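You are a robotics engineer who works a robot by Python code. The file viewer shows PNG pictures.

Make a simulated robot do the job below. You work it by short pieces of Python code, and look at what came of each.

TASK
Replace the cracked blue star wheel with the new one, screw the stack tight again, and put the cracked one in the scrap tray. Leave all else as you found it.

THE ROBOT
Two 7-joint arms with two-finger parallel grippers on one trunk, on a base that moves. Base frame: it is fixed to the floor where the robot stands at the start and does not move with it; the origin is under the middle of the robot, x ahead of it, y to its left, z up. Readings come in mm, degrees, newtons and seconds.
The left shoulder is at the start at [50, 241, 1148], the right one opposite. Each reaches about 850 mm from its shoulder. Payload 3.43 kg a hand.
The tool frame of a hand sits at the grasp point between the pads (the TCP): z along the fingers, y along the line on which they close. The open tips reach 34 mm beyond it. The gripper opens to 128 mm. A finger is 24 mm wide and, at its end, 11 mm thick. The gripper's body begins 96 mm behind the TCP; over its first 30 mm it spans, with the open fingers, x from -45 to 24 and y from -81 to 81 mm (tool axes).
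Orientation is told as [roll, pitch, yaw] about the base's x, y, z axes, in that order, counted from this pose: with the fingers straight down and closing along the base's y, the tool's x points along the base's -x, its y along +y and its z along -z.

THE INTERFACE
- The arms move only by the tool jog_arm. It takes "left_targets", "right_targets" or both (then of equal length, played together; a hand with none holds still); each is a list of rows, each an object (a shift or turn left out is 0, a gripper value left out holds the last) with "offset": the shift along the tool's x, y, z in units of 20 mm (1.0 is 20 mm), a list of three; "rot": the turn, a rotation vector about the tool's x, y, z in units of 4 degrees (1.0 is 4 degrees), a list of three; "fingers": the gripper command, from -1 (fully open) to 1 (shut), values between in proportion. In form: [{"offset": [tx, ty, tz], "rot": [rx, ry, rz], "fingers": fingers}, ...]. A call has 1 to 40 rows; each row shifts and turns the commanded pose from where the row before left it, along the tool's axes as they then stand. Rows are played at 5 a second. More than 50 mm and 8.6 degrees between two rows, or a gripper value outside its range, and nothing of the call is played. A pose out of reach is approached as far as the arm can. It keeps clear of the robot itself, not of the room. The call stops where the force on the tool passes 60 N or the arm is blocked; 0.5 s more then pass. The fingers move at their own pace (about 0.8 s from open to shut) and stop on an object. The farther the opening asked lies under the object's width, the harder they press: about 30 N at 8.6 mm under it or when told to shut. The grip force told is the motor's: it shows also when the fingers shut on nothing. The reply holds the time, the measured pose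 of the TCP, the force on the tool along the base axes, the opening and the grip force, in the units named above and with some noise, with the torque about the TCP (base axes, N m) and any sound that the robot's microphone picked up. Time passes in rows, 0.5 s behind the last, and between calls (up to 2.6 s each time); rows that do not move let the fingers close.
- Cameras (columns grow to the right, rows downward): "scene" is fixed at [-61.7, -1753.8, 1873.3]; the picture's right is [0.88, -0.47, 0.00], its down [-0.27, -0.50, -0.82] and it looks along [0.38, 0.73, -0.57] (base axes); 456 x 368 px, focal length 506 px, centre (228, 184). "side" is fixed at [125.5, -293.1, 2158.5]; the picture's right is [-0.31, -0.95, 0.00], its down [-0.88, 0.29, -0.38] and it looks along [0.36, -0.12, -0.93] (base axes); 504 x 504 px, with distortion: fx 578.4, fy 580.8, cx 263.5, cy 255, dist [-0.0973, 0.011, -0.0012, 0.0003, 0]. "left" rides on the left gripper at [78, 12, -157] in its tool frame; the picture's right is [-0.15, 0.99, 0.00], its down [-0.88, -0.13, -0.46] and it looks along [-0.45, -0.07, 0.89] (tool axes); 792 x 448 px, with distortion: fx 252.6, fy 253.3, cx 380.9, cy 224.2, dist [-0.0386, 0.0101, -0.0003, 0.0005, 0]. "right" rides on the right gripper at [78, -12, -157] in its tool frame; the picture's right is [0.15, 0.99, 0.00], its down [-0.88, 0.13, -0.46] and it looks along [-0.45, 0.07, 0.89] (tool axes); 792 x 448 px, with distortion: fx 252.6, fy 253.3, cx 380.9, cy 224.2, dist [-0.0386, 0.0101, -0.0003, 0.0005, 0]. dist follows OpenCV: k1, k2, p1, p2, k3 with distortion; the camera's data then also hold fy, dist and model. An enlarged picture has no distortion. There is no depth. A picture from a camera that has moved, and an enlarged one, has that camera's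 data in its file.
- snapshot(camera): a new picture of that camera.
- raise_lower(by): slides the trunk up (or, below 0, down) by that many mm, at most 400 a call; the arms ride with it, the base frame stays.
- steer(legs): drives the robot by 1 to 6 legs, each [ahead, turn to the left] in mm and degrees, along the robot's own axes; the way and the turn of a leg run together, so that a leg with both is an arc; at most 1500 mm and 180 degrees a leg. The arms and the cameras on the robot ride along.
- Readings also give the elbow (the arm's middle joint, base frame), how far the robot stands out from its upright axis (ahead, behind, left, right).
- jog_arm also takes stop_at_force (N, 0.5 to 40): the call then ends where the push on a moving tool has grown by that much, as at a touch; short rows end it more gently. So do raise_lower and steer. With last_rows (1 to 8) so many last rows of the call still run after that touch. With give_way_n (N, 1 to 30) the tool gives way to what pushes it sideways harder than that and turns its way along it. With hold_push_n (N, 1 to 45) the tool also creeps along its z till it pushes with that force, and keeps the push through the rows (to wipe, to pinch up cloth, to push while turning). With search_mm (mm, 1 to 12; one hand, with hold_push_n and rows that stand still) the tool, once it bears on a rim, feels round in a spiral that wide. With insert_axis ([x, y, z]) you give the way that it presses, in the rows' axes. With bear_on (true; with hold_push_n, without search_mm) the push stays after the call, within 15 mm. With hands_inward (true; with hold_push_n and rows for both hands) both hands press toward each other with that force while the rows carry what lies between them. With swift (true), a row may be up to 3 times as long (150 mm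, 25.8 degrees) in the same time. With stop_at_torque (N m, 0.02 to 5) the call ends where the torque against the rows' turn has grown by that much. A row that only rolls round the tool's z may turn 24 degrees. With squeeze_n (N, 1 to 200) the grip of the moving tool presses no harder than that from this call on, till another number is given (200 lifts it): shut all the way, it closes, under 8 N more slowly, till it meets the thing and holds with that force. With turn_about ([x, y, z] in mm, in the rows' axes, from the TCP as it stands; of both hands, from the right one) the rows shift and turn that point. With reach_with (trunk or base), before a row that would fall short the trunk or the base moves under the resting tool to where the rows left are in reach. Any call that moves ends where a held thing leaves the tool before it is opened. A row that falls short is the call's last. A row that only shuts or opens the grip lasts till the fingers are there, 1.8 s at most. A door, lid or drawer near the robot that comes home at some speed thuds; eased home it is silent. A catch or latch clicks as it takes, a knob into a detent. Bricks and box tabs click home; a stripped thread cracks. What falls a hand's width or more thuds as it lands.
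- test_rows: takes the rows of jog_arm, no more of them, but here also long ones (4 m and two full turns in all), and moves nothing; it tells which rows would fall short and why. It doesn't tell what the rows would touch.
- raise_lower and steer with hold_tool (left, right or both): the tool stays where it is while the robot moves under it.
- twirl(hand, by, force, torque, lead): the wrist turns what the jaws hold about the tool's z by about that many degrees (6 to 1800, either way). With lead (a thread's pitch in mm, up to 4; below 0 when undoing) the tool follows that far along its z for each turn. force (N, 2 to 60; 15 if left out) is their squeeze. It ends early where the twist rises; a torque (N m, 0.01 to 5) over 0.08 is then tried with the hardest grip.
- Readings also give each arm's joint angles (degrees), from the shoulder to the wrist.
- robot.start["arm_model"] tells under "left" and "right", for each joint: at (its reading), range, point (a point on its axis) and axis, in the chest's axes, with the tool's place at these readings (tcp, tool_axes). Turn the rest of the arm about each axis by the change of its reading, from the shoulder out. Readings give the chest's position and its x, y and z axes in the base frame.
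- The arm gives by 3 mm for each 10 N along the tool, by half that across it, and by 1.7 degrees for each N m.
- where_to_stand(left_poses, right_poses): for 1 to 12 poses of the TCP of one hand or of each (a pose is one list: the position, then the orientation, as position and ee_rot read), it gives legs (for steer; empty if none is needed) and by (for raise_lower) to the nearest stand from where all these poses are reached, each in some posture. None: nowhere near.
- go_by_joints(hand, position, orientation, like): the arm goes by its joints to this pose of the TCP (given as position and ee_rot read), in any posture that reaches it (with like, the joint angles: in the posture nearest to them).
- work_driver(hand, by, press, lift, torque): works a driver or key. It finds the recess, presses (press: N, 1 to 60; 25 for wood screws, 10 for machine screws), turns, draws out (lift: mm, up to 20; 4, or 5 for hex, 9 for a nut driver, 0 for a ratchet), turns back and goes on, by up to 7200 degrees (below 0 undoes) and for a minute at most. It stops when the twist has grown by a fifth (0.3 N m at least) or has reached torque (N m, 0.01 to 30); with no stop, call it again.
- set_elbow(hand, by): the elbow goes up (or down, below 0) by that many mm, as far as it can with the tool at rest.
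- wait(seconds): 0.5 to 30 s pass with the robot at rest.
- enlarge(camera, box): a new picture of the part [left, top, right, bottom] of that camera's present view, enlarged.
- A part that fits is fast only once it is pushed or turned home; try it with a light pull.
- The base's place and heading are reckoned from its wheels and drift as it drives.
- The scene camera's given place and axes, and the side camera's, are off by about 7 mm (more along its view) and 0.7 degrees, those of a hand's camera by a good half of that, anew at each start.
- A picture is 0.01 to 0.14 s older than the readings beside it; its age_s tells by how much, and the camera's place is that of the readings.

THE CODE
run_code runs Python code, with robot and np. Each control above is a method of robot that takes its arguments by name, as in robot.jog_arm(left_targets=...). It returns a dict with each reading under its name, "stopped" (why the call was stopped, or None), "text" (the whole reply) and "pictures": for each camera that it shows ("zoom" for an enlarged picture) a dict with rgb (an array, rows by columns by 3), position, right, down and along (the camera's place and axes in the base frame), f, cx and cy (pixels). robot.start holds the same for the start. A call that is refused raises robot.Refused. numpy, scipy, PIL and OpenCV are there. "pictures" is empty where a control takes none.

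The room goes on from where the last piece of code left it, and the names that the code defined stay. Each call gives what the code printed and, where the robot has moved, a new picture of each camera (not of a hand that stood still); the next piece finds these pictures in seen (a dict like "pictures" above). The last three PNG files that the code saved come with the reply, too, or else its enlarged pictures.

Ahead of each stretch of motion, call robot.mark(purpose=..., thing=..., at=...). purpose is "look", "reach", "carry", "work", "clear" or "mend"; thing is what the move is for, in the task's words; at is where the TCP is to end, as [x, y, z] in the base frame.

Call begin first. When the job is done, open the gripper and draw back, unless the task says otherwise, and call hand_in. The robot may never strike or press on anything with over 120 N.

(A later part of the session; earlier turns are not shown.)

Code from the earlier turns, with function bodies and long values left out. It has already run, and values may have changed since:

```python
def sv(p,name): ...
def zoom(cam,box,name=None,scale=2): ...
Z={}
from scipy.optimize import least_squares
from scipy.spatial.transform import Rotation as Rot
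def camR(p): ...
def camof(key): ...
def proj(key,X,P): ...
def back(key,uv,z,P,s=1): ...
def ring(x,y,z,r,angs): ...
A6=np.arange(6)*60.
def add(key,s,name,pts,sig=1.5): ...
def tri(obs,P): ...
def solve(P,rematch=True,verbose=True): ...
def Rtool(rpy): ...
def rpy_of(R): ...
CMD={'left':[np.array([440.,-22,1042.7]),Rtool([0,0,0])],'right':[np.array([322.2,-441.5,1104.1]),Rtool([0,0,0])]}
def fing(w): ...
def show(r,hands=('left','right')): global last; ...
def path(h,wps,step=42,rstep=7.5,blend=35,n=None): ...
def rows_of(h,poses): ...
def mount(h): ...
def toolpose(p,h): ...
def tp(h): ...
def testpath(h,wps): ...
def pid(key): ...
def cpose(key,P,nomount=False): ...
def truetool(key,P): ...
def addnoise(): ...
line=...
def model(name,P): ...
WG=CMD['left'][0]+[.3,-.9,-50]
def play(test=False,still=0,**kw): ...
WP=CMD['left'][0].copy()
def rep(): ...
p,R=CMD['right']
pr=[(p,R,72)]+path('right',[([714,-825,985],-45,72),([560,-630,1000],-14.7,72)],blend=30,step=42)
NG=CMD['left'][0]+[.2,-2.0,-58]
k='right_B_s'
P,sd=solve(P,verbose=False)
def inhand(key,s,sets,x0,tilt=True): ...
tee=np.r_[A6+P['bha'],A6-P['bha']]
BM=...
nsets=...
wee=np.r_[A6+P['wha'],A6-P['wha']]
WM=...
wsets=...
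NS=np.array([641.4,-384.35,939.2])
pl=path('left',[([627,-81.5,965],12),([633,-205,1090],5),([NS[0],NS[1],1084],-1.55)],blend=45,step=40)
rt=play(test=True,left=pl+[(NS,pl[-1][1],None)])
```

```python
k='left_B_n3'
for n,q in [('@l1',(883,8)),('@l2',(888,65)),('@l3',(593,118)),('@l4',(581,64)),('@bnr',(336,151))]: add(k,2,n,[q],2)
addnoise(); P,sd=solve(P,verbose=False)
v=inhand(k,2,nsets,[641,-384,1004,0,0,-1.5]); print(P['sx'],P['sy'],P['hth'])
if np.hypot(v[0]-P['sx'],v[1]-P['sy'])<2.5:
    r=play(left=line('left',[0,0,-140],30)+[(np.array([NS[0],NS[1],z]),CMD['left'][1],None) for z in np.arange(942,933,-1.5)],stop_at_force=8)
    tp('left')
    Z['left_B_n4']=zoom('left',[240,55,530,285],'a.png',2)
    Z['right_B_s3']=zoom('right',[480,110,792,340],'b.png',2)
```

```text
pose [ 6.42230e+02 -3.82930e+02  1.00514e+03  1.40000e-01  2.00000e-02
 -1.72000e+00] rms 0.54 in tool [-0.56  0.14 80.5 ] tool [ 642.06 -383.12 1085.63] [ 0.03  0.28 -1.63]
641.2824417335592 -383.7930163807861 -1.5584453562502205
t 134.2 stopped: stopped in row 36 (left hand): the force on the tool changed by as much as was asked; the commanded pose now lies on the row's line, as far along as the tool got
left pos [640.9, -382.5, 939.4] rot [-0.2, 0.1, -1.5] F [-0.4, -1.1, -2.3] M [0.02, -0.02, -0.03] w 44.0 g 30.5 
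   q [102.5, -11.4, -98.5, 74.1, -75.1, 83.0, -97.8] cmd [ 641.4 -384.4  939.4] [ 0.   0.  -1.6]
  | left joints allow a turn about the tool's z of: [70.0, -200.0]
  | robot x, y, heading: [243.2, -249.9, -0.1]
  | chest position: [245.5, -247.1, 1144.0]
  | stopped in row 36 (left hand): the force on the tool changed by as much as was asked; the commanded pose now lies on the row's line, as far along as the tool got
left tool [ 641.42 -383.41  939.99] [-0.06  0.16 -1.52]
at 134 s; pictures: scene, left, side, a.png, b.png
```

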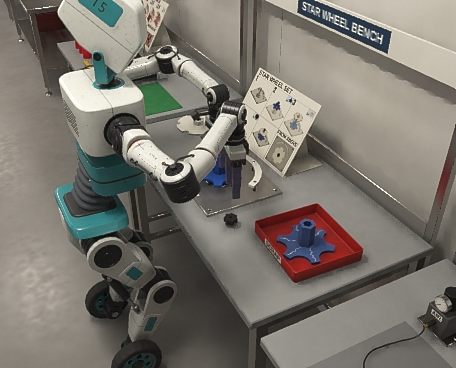

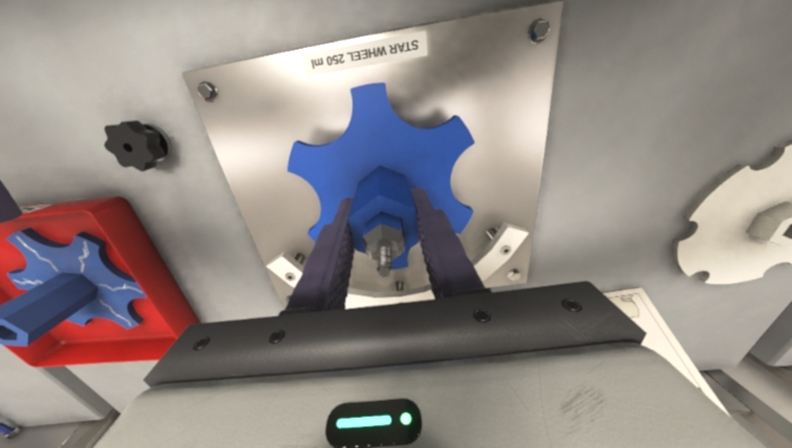

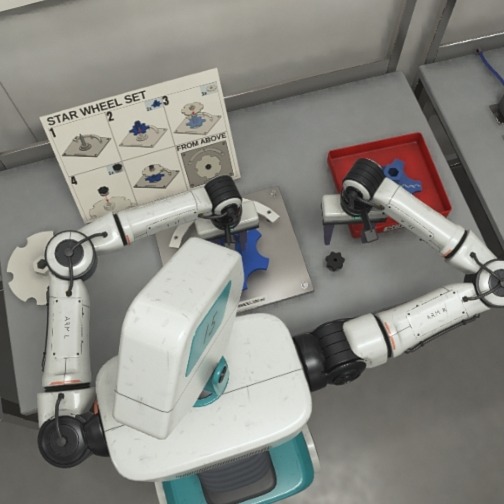

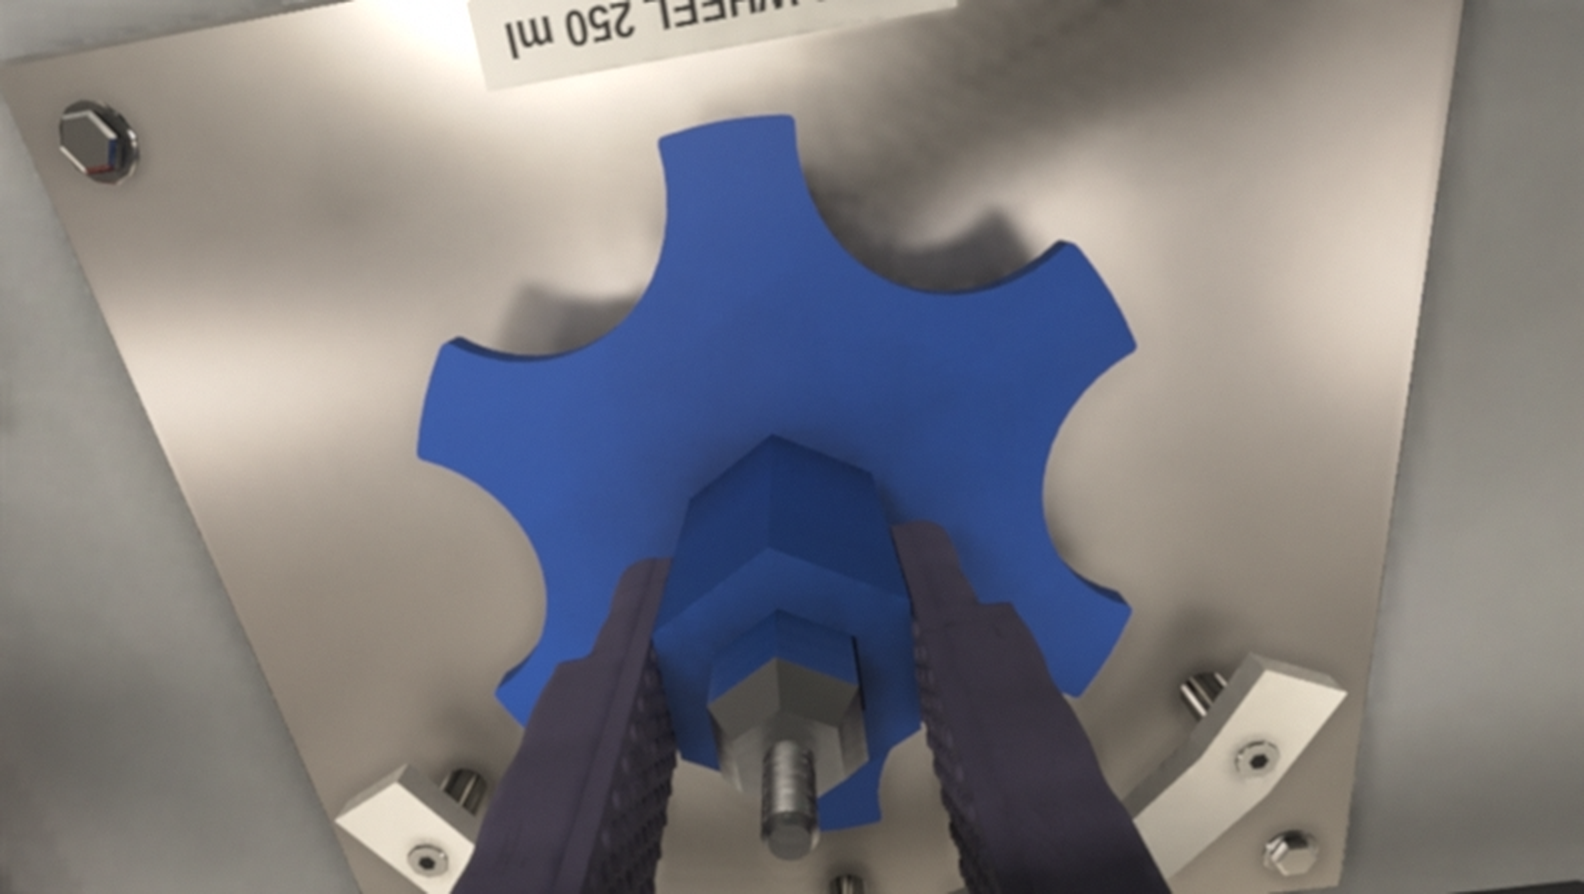

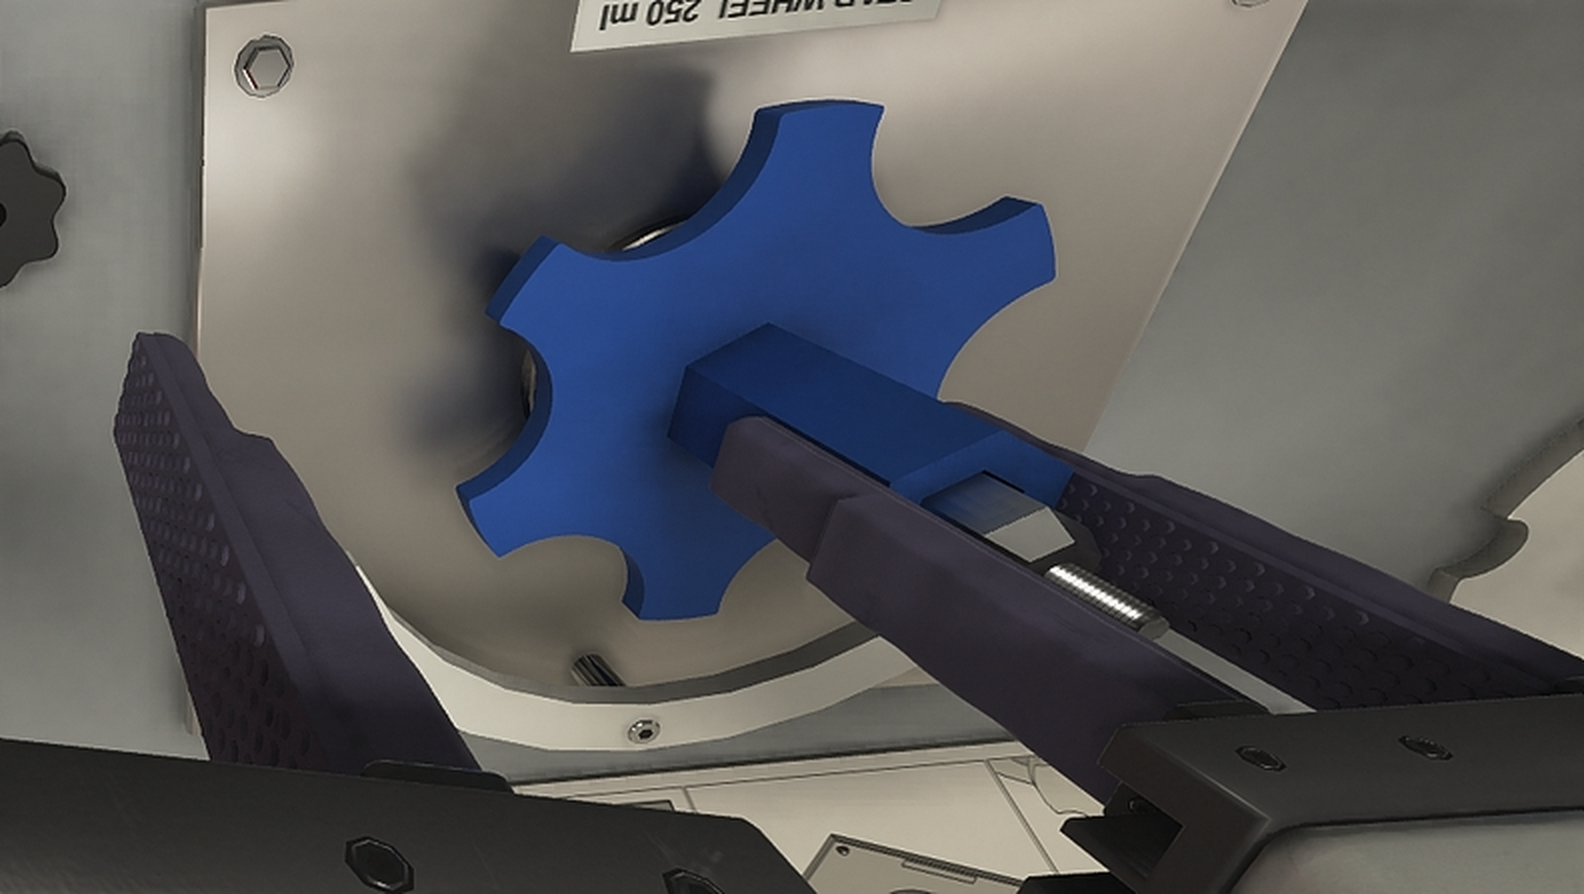

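```python
robot.mark(purpose='clear',thing='new blue star wheel',at=[float(NS[0]),float(NS[1]),1050])
p,R=CMD['left']
r=play(left=[(p,R,70)])
robot.mark(purpose='reach',thing='white star wheel',at=WP.tolist())
pl=path('left',[([NS[0],NS[1],1062],-1.5),([760,30,985],-1.5),([772,66,905],-1.5)],blend=28,step=42)
print(np.round([q[0] for q in pl]))
r=play(left=pl)
tp('left')
Z['left_B_w6']=zoom('left',[240,55,530,295],'a.png',2)
Z['right_B_s4']=zoom('right',[480,110,792,340],'b.png',1)
inhand('right_B_s3',2,[(BM['tt'],[(779,106),(885,107),(1038,205),(1055,276),(719,614),(642,619),(499,557),(468,502),(499,324),(559,246)]),(BM['base'],[(769,322),(688,365),(668,435)])],[641,-384,858,0,0,-1.5],False);
```

```text
t 135.1 stopped: None
left pos [639.6, -383.7, 939.5] rot [-0.1, 0.1, -1.5] F [-0.4, -0.1, 0.8] M [0.01, 0.02, 0.0] w 69.7 g 0.0 
   q [102.5, -11.3, -98.5, 74.4, -75.1, 82.9, -97.7] cmd [ 641.4 -384.4  939.4] [ 0.   0.  -1.6]
  | left_mean force: [0.56, -0.36, -0.61]
  | right_mean force: [0.15, 0.09, 0.12]
  | left joints allow a turn about the tool's z of: [70.0, -200.0]
  | robot x, y, heading: [243.2, -249.9, -0.1]
  | chest position: [245.3, -248.3, 1144.7]
[[ 641. -384.  955.]
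 [ 641. -384.  987.]
 [ 641. -384. 1028.]
 [ 647. -365. 1058.]
 [ 658. -326. 1051.]
 [ 669. -287. 1044.]
 [ 680. -248. 1037.]
 [ 692. -209. 1029.]
 [ 703. -170. 1022.]
 [ 714. -131. 1015.]
 [ 725.  -91. 1008.]
 [ 736.  -52. 1000.]
 [ 748.  -13.  993.]
 [ 758.   24.  981.]
 [ 766.   47.  948.]
 [ 770.   60.  919.]
 [ 772.   66.  905.]]
t 138.9 stopped: None
left pos [772.2, 67.9, 902.3] rot [-0.2, 0.1, -1.5] F [0.2, 0.3, 0.1] M [0.01, 0.0, 0.02] w 69.7 g 0.0 
   q [96.1, 49.5, -100.5, 82.9, -85.1, 84.7, -148.6] cmd [772.  66. 905.] [ 0.   0.  -1.5]
  | left joints allow a turn about the tool's z of: [20.0, -320.0]
  | robot x, y, heading: [243.3, -249.9, -0.1]
  | chest position: [245.2, -248.3, 1145.0]
left tool [773.23  69.03 902.86] [-0.12  0.12 -1.51]
pose [ 640.62 -384.27  858.47    2.18    0.     -1.34] rms 1.07 in tool [-13.97 259.1  139.53] tool [ 560.39 -631.05  997.96] [ 1.000e-02  1.000e-01 -1.498e+01]
at 139 s; pictures: scene, left, side, a.png, b.png
```

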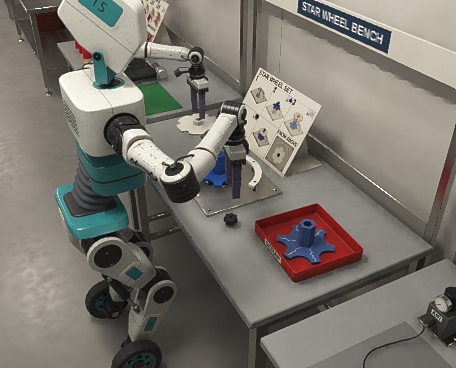

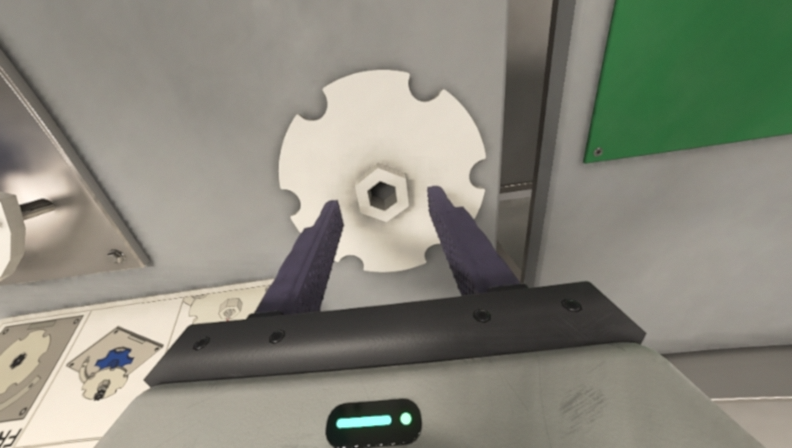

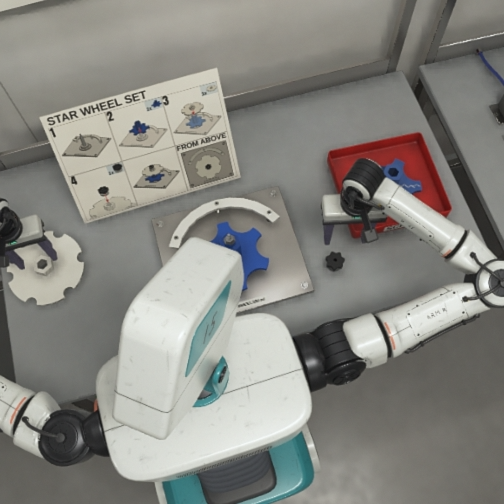

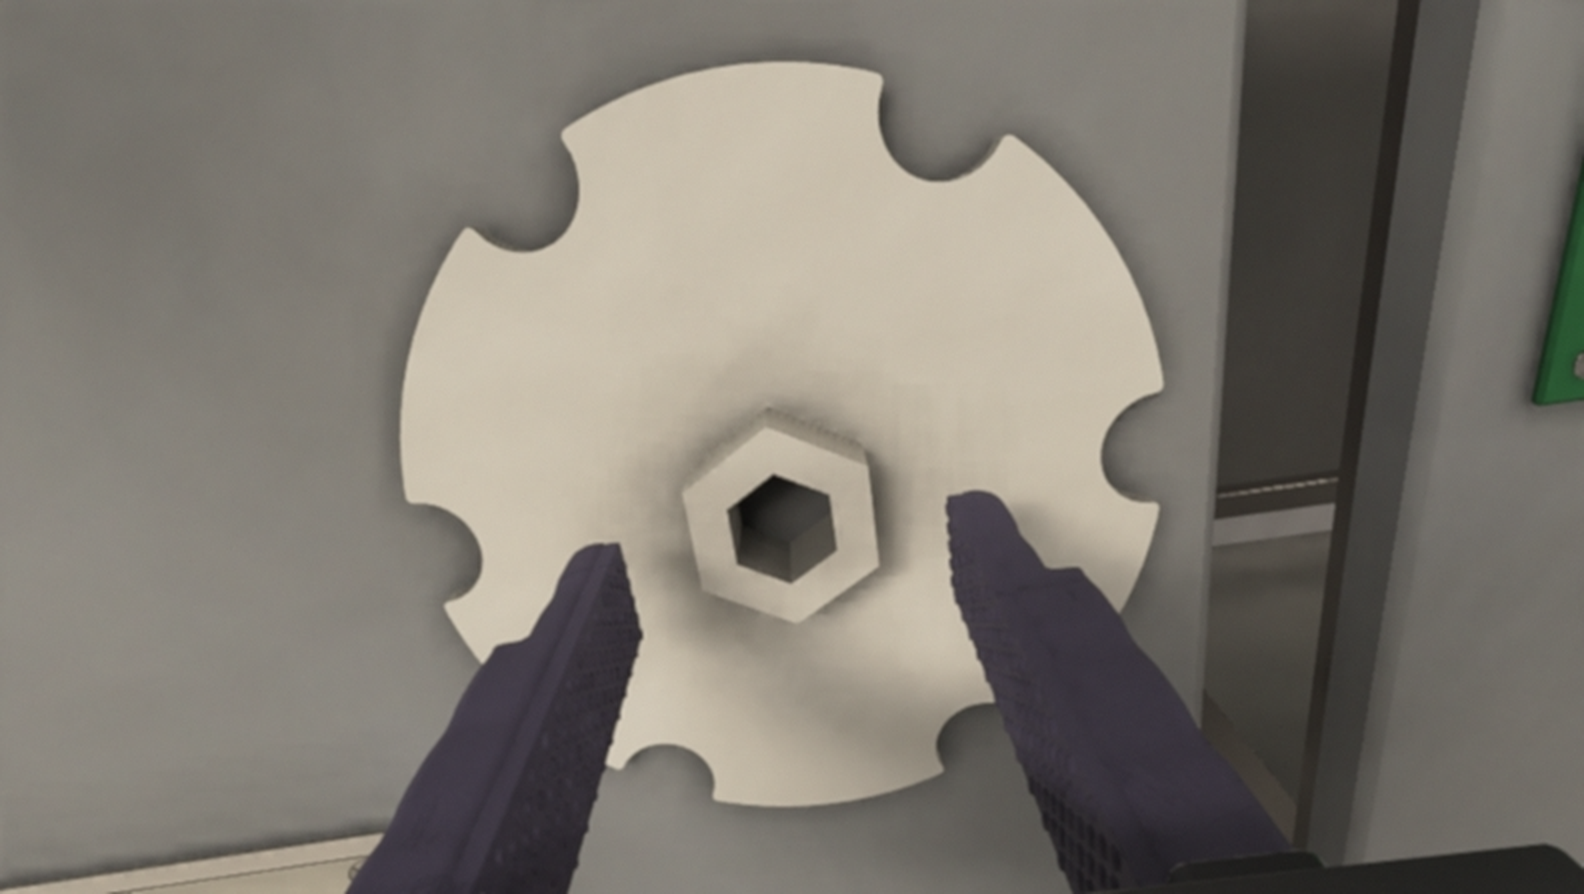

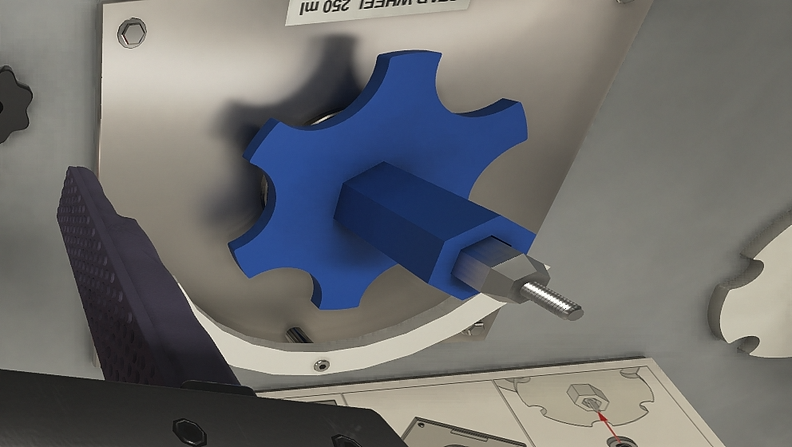

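```python
k='left_B_w6'
v=inhand(k,2,[(WM['in'],[(774,473),(830,495),(837,551),(791,584),(736,563),(726,510)]),(WM['top'],[(767,427),(868,465),(880,566),(798,624),(702,591),(682,494)]),(WM['tt'],[(560,133),(883,75),(1010,134),(1165,387),(1160,504),(944,771),(713,800),(443,605),(406,500),(467,227)])],[772,68,818,0,0,-1.5],False)
d=v[:3]-truetool(k,P)[0]; print(d)
WG2=CMD['left'][0]+d+[-1.0,0,45.0]; print(WG2)
if np.linalg.norm(WG2-WP)<4:
    pl=path('left',[(WG2,-1.5,58)],step=18); pl+=[(pl[-1][0],pl[-1][1],0)]
    r=play(left=pl,still=2)
    Z['left_B_w7']=zoom('left',[330,150,435,260],'a.png',2)
    if 42<r['left_grip_width']<45.5:
        robot.mark(purpose='carry',thing='white star wheel',at=WG.tolist())
        pl=path('left',[([WG2[0],WG2[1],975],-1.5),([700,-170,1052],-1.5),([WG[0],WG[1]-.3,1048],-1.5)],blend=40,step=42)
        print(np.round([q[0] for q in pl]))
        r=play(left=pl); tp('left')
        Z['left_B_w8']=zoom('left',[330,150,435,260],'b.png',2)
```

```text
pose [ 7.7215e+02  6.7820e+01  8.1937e+02  7.0000e-02  0.0000e+00 -1.4500e+00] rms 0.36 in tool [ 0.88 -1.06 83.5 ] tool [773.23  69.03 902.86] [-0.12  0.12 -1.51]
[ -1.08444728  -1.21169208 -83.49288514]
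[769.91555272  64.78830792 866.50711486]
t 141.4 stopped: None
left pos [770.6, 66.3, 863.2] rot [-0.1, 0.1, -1.5] F [-0.6, -0.8, 0.5] M [0.05, -0.11, -0.04] w 43.8 g 29.7 
   q [92.2, 49.2, -101.4, 83.1, -87.3, 80.6, -148.1] cmd [769.9  64.8 866.5] [ 0.   0.  -1.5]
  | left_mean force: [-0.07, -0.09, 0.3]
  | right_mean force: [0.08, -0.11, 0.23]
  | left joints allow a turn about the tool's z of: [20.0, -320.0]
  | robot x, y, heading: [243.3, -249.9, -0.1]
  | chest position: [245.3, -248.3, 1145.0]
[[ 770.   65.  882.]
 [ 770.   65.  913.]
 [ 769.   62.  953.]
 [ 762.   38.  983.]
 [ 751.    2.  996.]
 [ 740.  -35. 1008.]
 [ 729.  -72. 1020.]
 [ 718. -109. 1032.]
 [ 707. -146. 1044.]
 [ 696. -184. 1050.]
 [ 685. -223. 1051.]
 [ 675. -262. 1050.]
 [ 664. -301. 1050.]
 [ 653. -340. 1049.]
 [ 645. -370. 1048.]
 [ 641. -385. 1048.]]
t 145.1 stopped: None
left pos [642.2, -382.4, 1044.5] rot [-0.2, 0.0, -1.5] F [0.7, 0.1, -2.3] M [-0.04, -0.02, 0.01] w 43.5 g 29.6 
   q [111.6, -11.6, -89.9, 68.1, -68.7, 93.6, -101.0] cmd [ 640.9 -384.6 1048. ] [ 0.   0.  -1.5]
  | left joints allow a turn about the tool's z of: [70.0, -160.0]
  | robot x, y, heading: [243.3, -249.9, -0.1]
  | chest position: [245.4, -248.3, 1144.7]
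left tool [ 643.1  -382.7  1047.27] [-0.16 -0.02 -1.58]
at 145 s; pictures: scene, left, side, a.png, b.png
```

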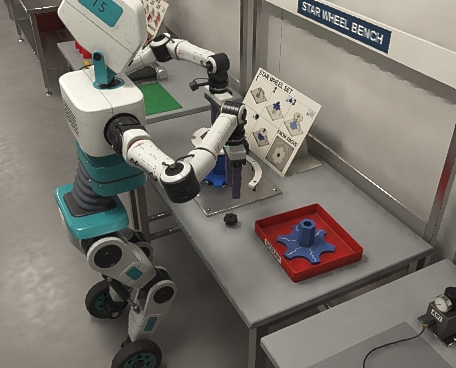

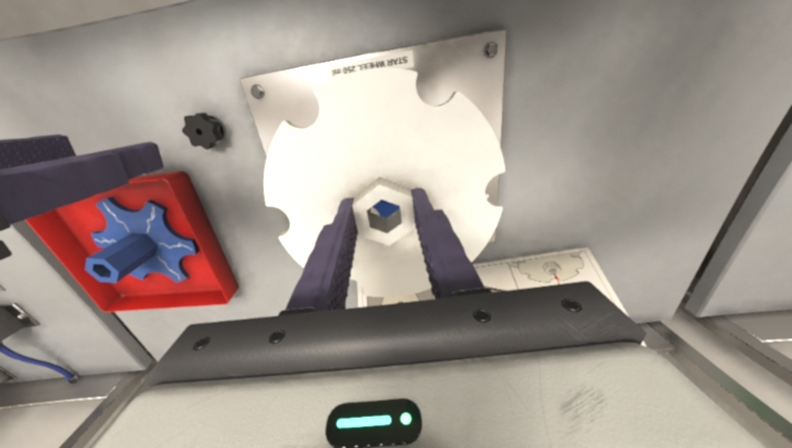

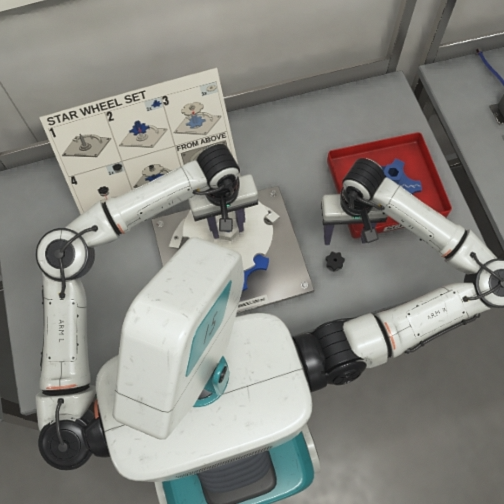

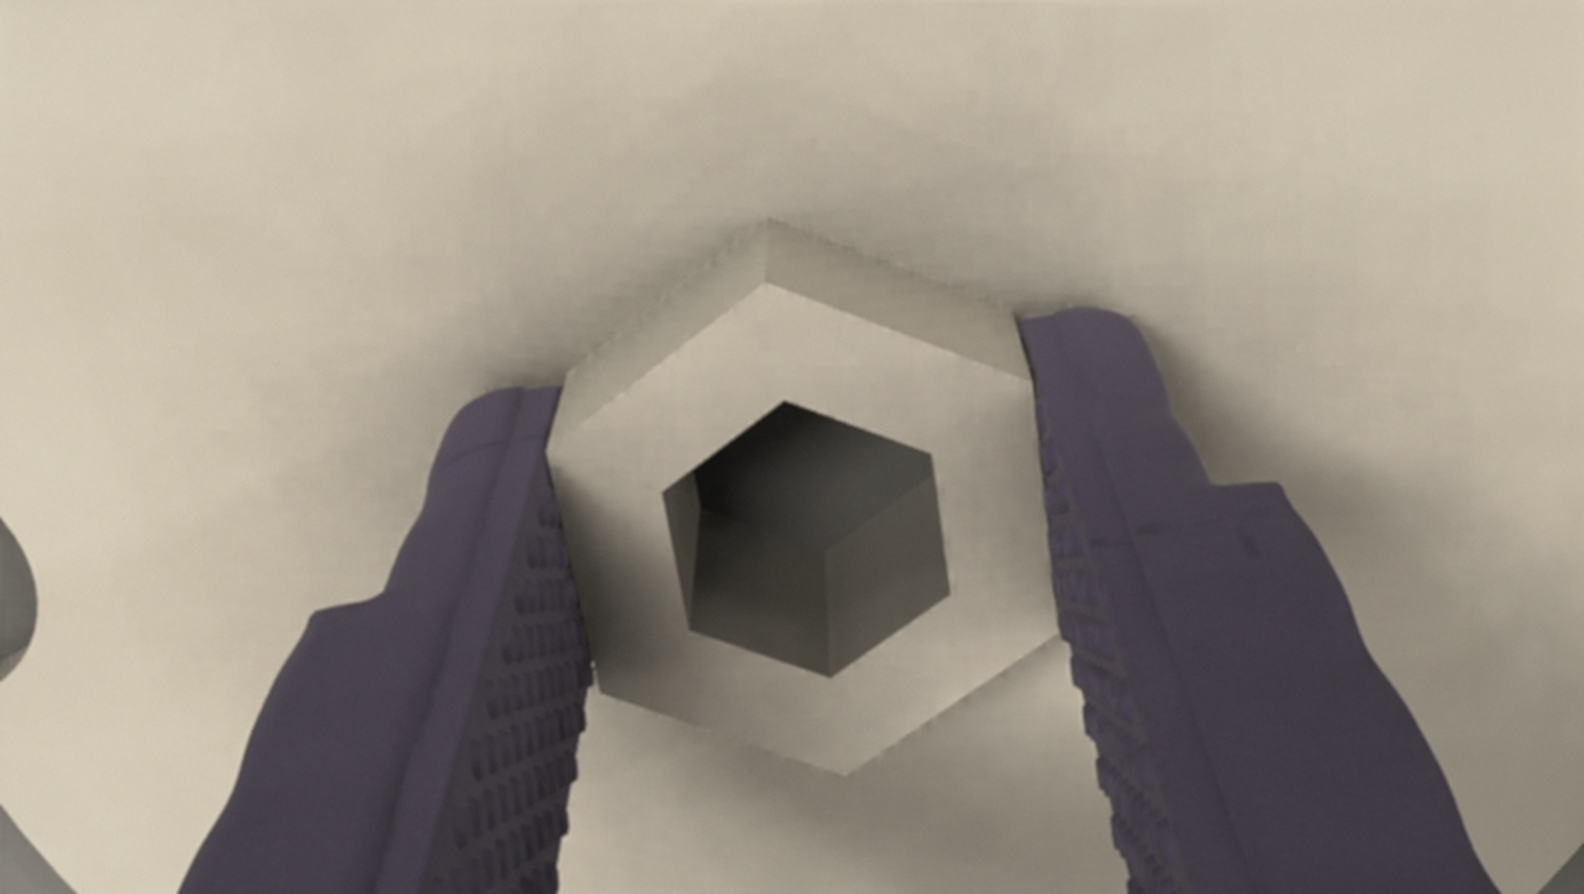

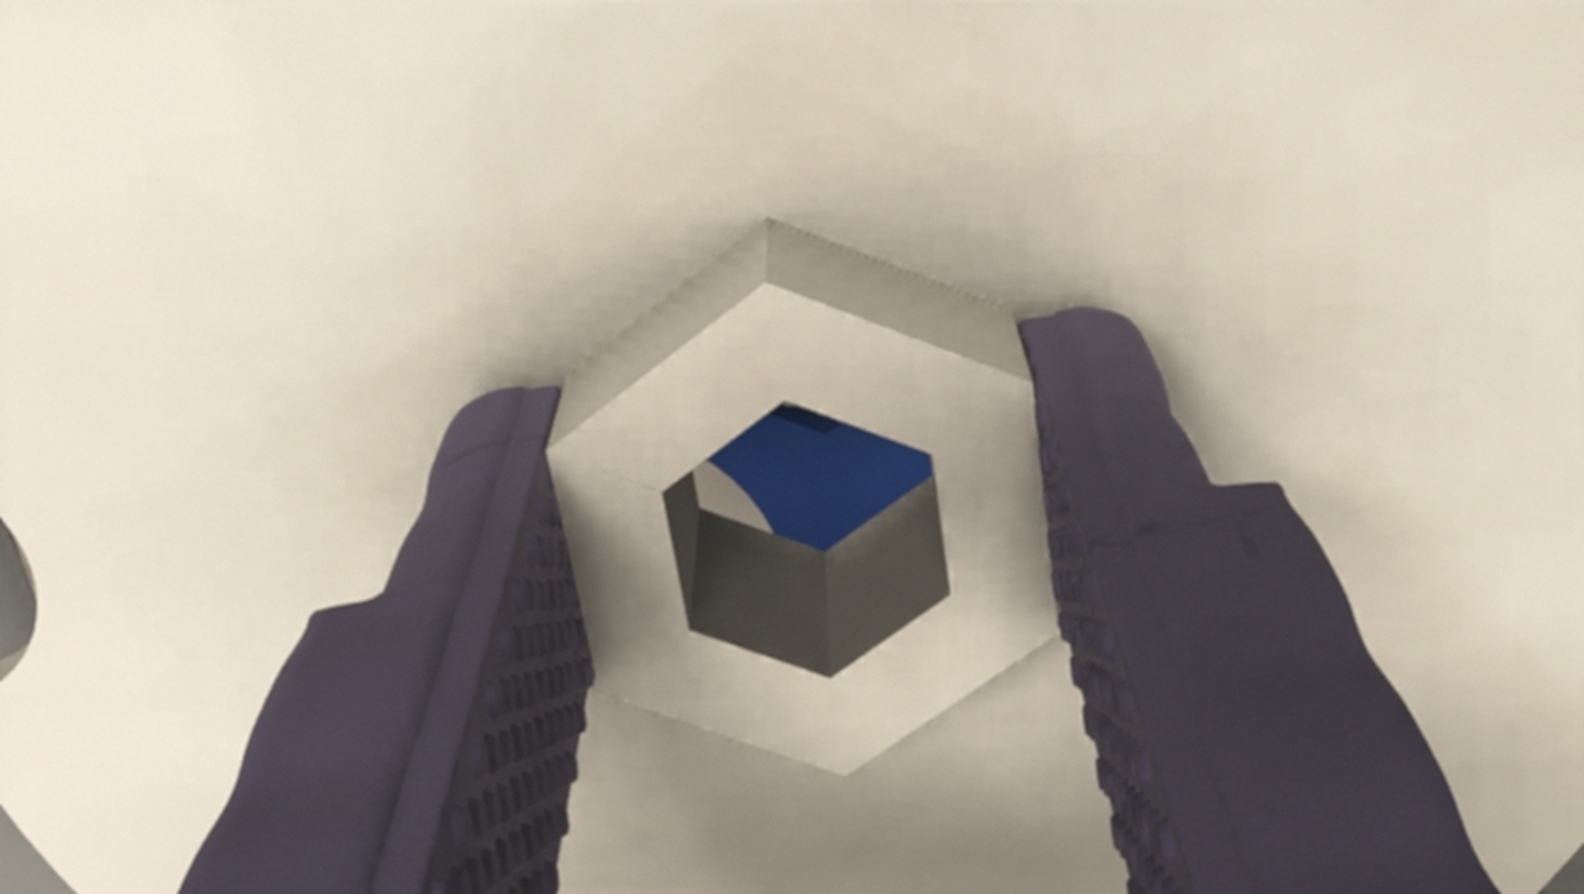

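```python
Z['left_B_w9']=zoom('left',[230,20,520,150],'a.png',2)
Z['right_B_w9']=zoom('right',[520,170,792,440],'b.png',2)
```

```text
at 145 s; pictures: a.png, b.png
```

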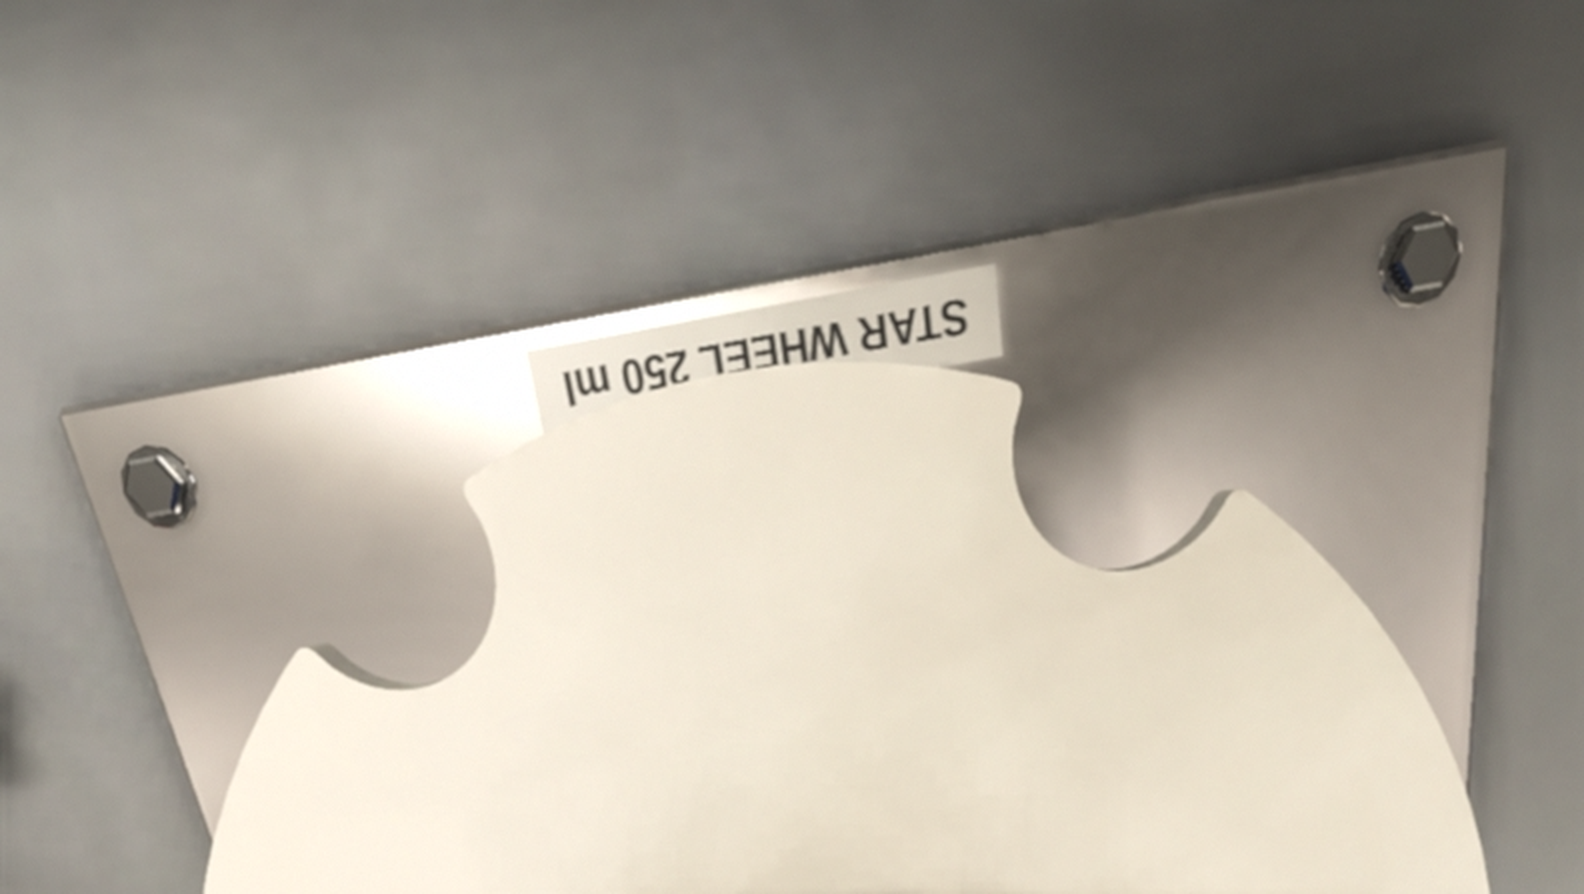

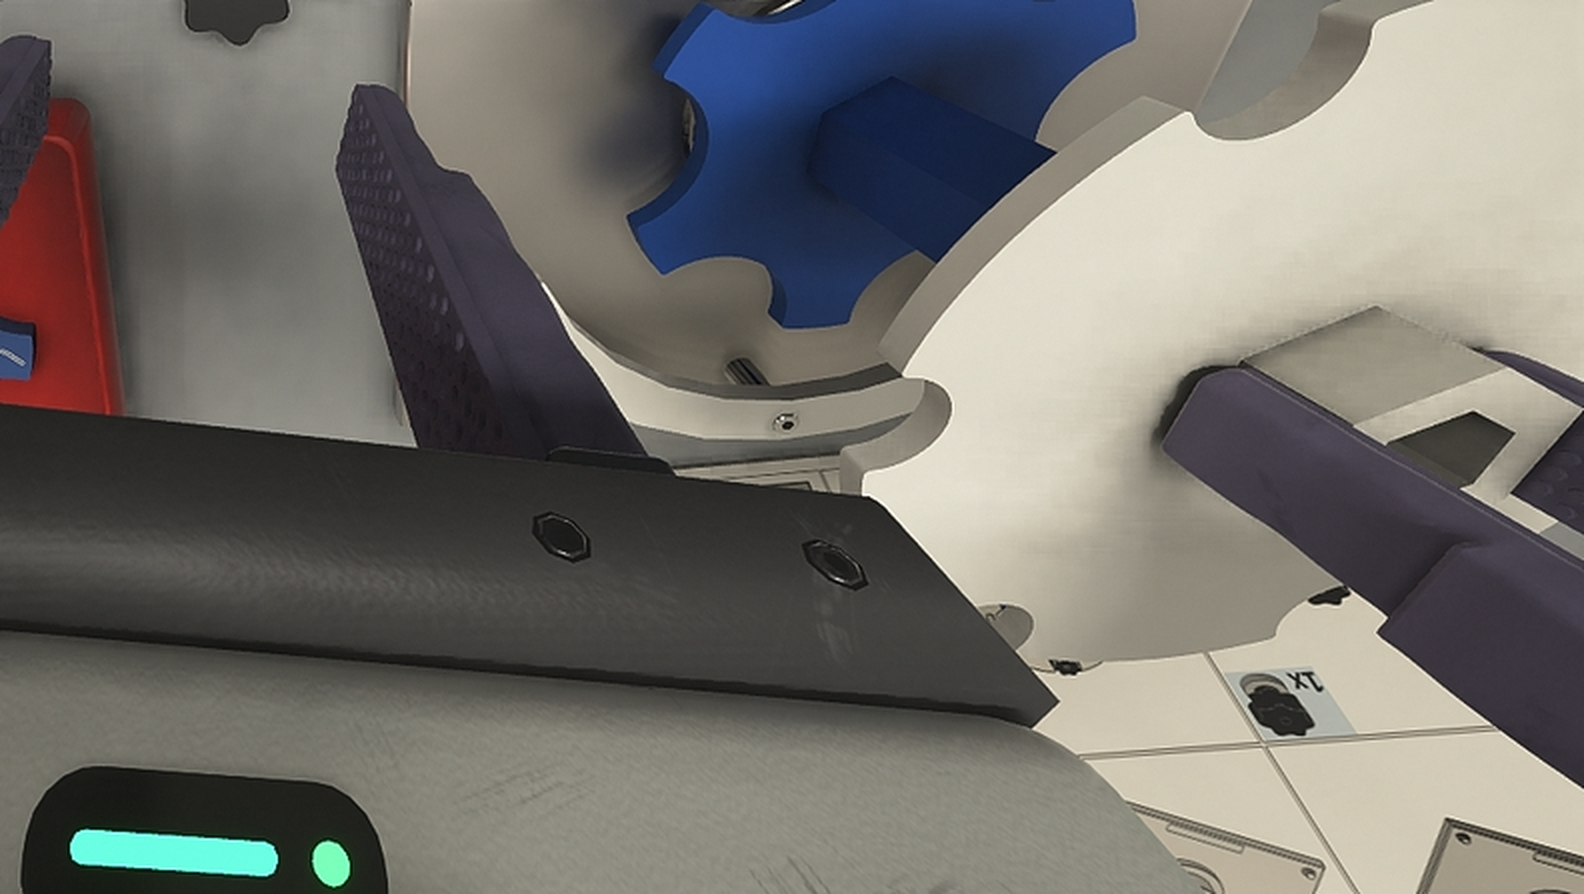

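```python
k='left_B_w9'
for n,q in [('@l1',(996,263)),('@l2',(1003,356)),('@l4',(529,353)),('@bnr',(149,485)),('@bnl',(1428,257))]: add(k,2,n,[q],3)
addnoise(); P,sd=solve(P,verbose=False)
v=inhand('left_B_w8',2,[(WM['in'],[(785,401),(932,455),(950,595),(830,678),(690,629),(663,492)]),(WM['top'],[(766,282),(846,776),(547,453),(1031,381)])],[642,-383,1002,0,0,-1.5],False)
d=np.array([P['sx']-v[0],P['sy']-v[1],0]); print(d)
if np.linalg.norm(d)<4:
    p,R=CMD['left']; d=d*.85; dz=v[2]-P['zwb']
    pl=[(p+d*min(1,(i+1)/4)-[0,0,(i+1)*(dz-4)/12],R,None) for i in range(12)]+[(p+d-[0,0,dz-4+1.5*(i+1)],R,None) for i in range(7)]
    r=play(left=pl,stop_at_force=8); tp('left')
    Z['left_B_w10']=zoom('left',[330,150,435,260],'a.png',2)
    Z['right_B_k6']=zoom('right',[340,110,740,340],'b.png',2)
```

```text
pose [ 643.18 -383.29 1000.8    -0.      0.     -1.37] rms 0.33 in tool [-1.45  0.07 46.09] tool [ 641.77 -383.16 1046.89] [-0.19  0.06 -1.55]
[-1.73770494 -0.44676626  0.        ]
t 149.4 stopped: stopped in row 19 (left hand): the force on the tool changed by as much as was asked; the commanded pose now lies on the row's line, as far along as the tool got
left pos [639.9, -382.2, 989.3] rot [-0.3, 0.0, -1.5] F [1.2, 0.3, -1.7] M [-0.03, 0.01, -0.01] w 43.5 g 29.4 
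   q [106.6, -11.0, -93.7, 72.7, -72.4, 88.1, -98.6] cmd [ 639.4 -385.   989.3] [ 0.   0.  -1.5]
  | left joints allow a turn about the tool's z of: [70.0, -190.0]
  | robot x, y, heading: [243.2, -249.9, -0.1]
  | chest position: [245.4, -248.4, 1144.7]
  | stopped in row 19 (left hand): the force on the tool changed by as much as was asked; the commanded pose now lies on the row's line, as far along as the tool got
left tool [ 640.34 -382.95  991.49] [-0.23  0.12 -1.48]
at 149 s; pictures: scene, left, side, a.png, b.png
```

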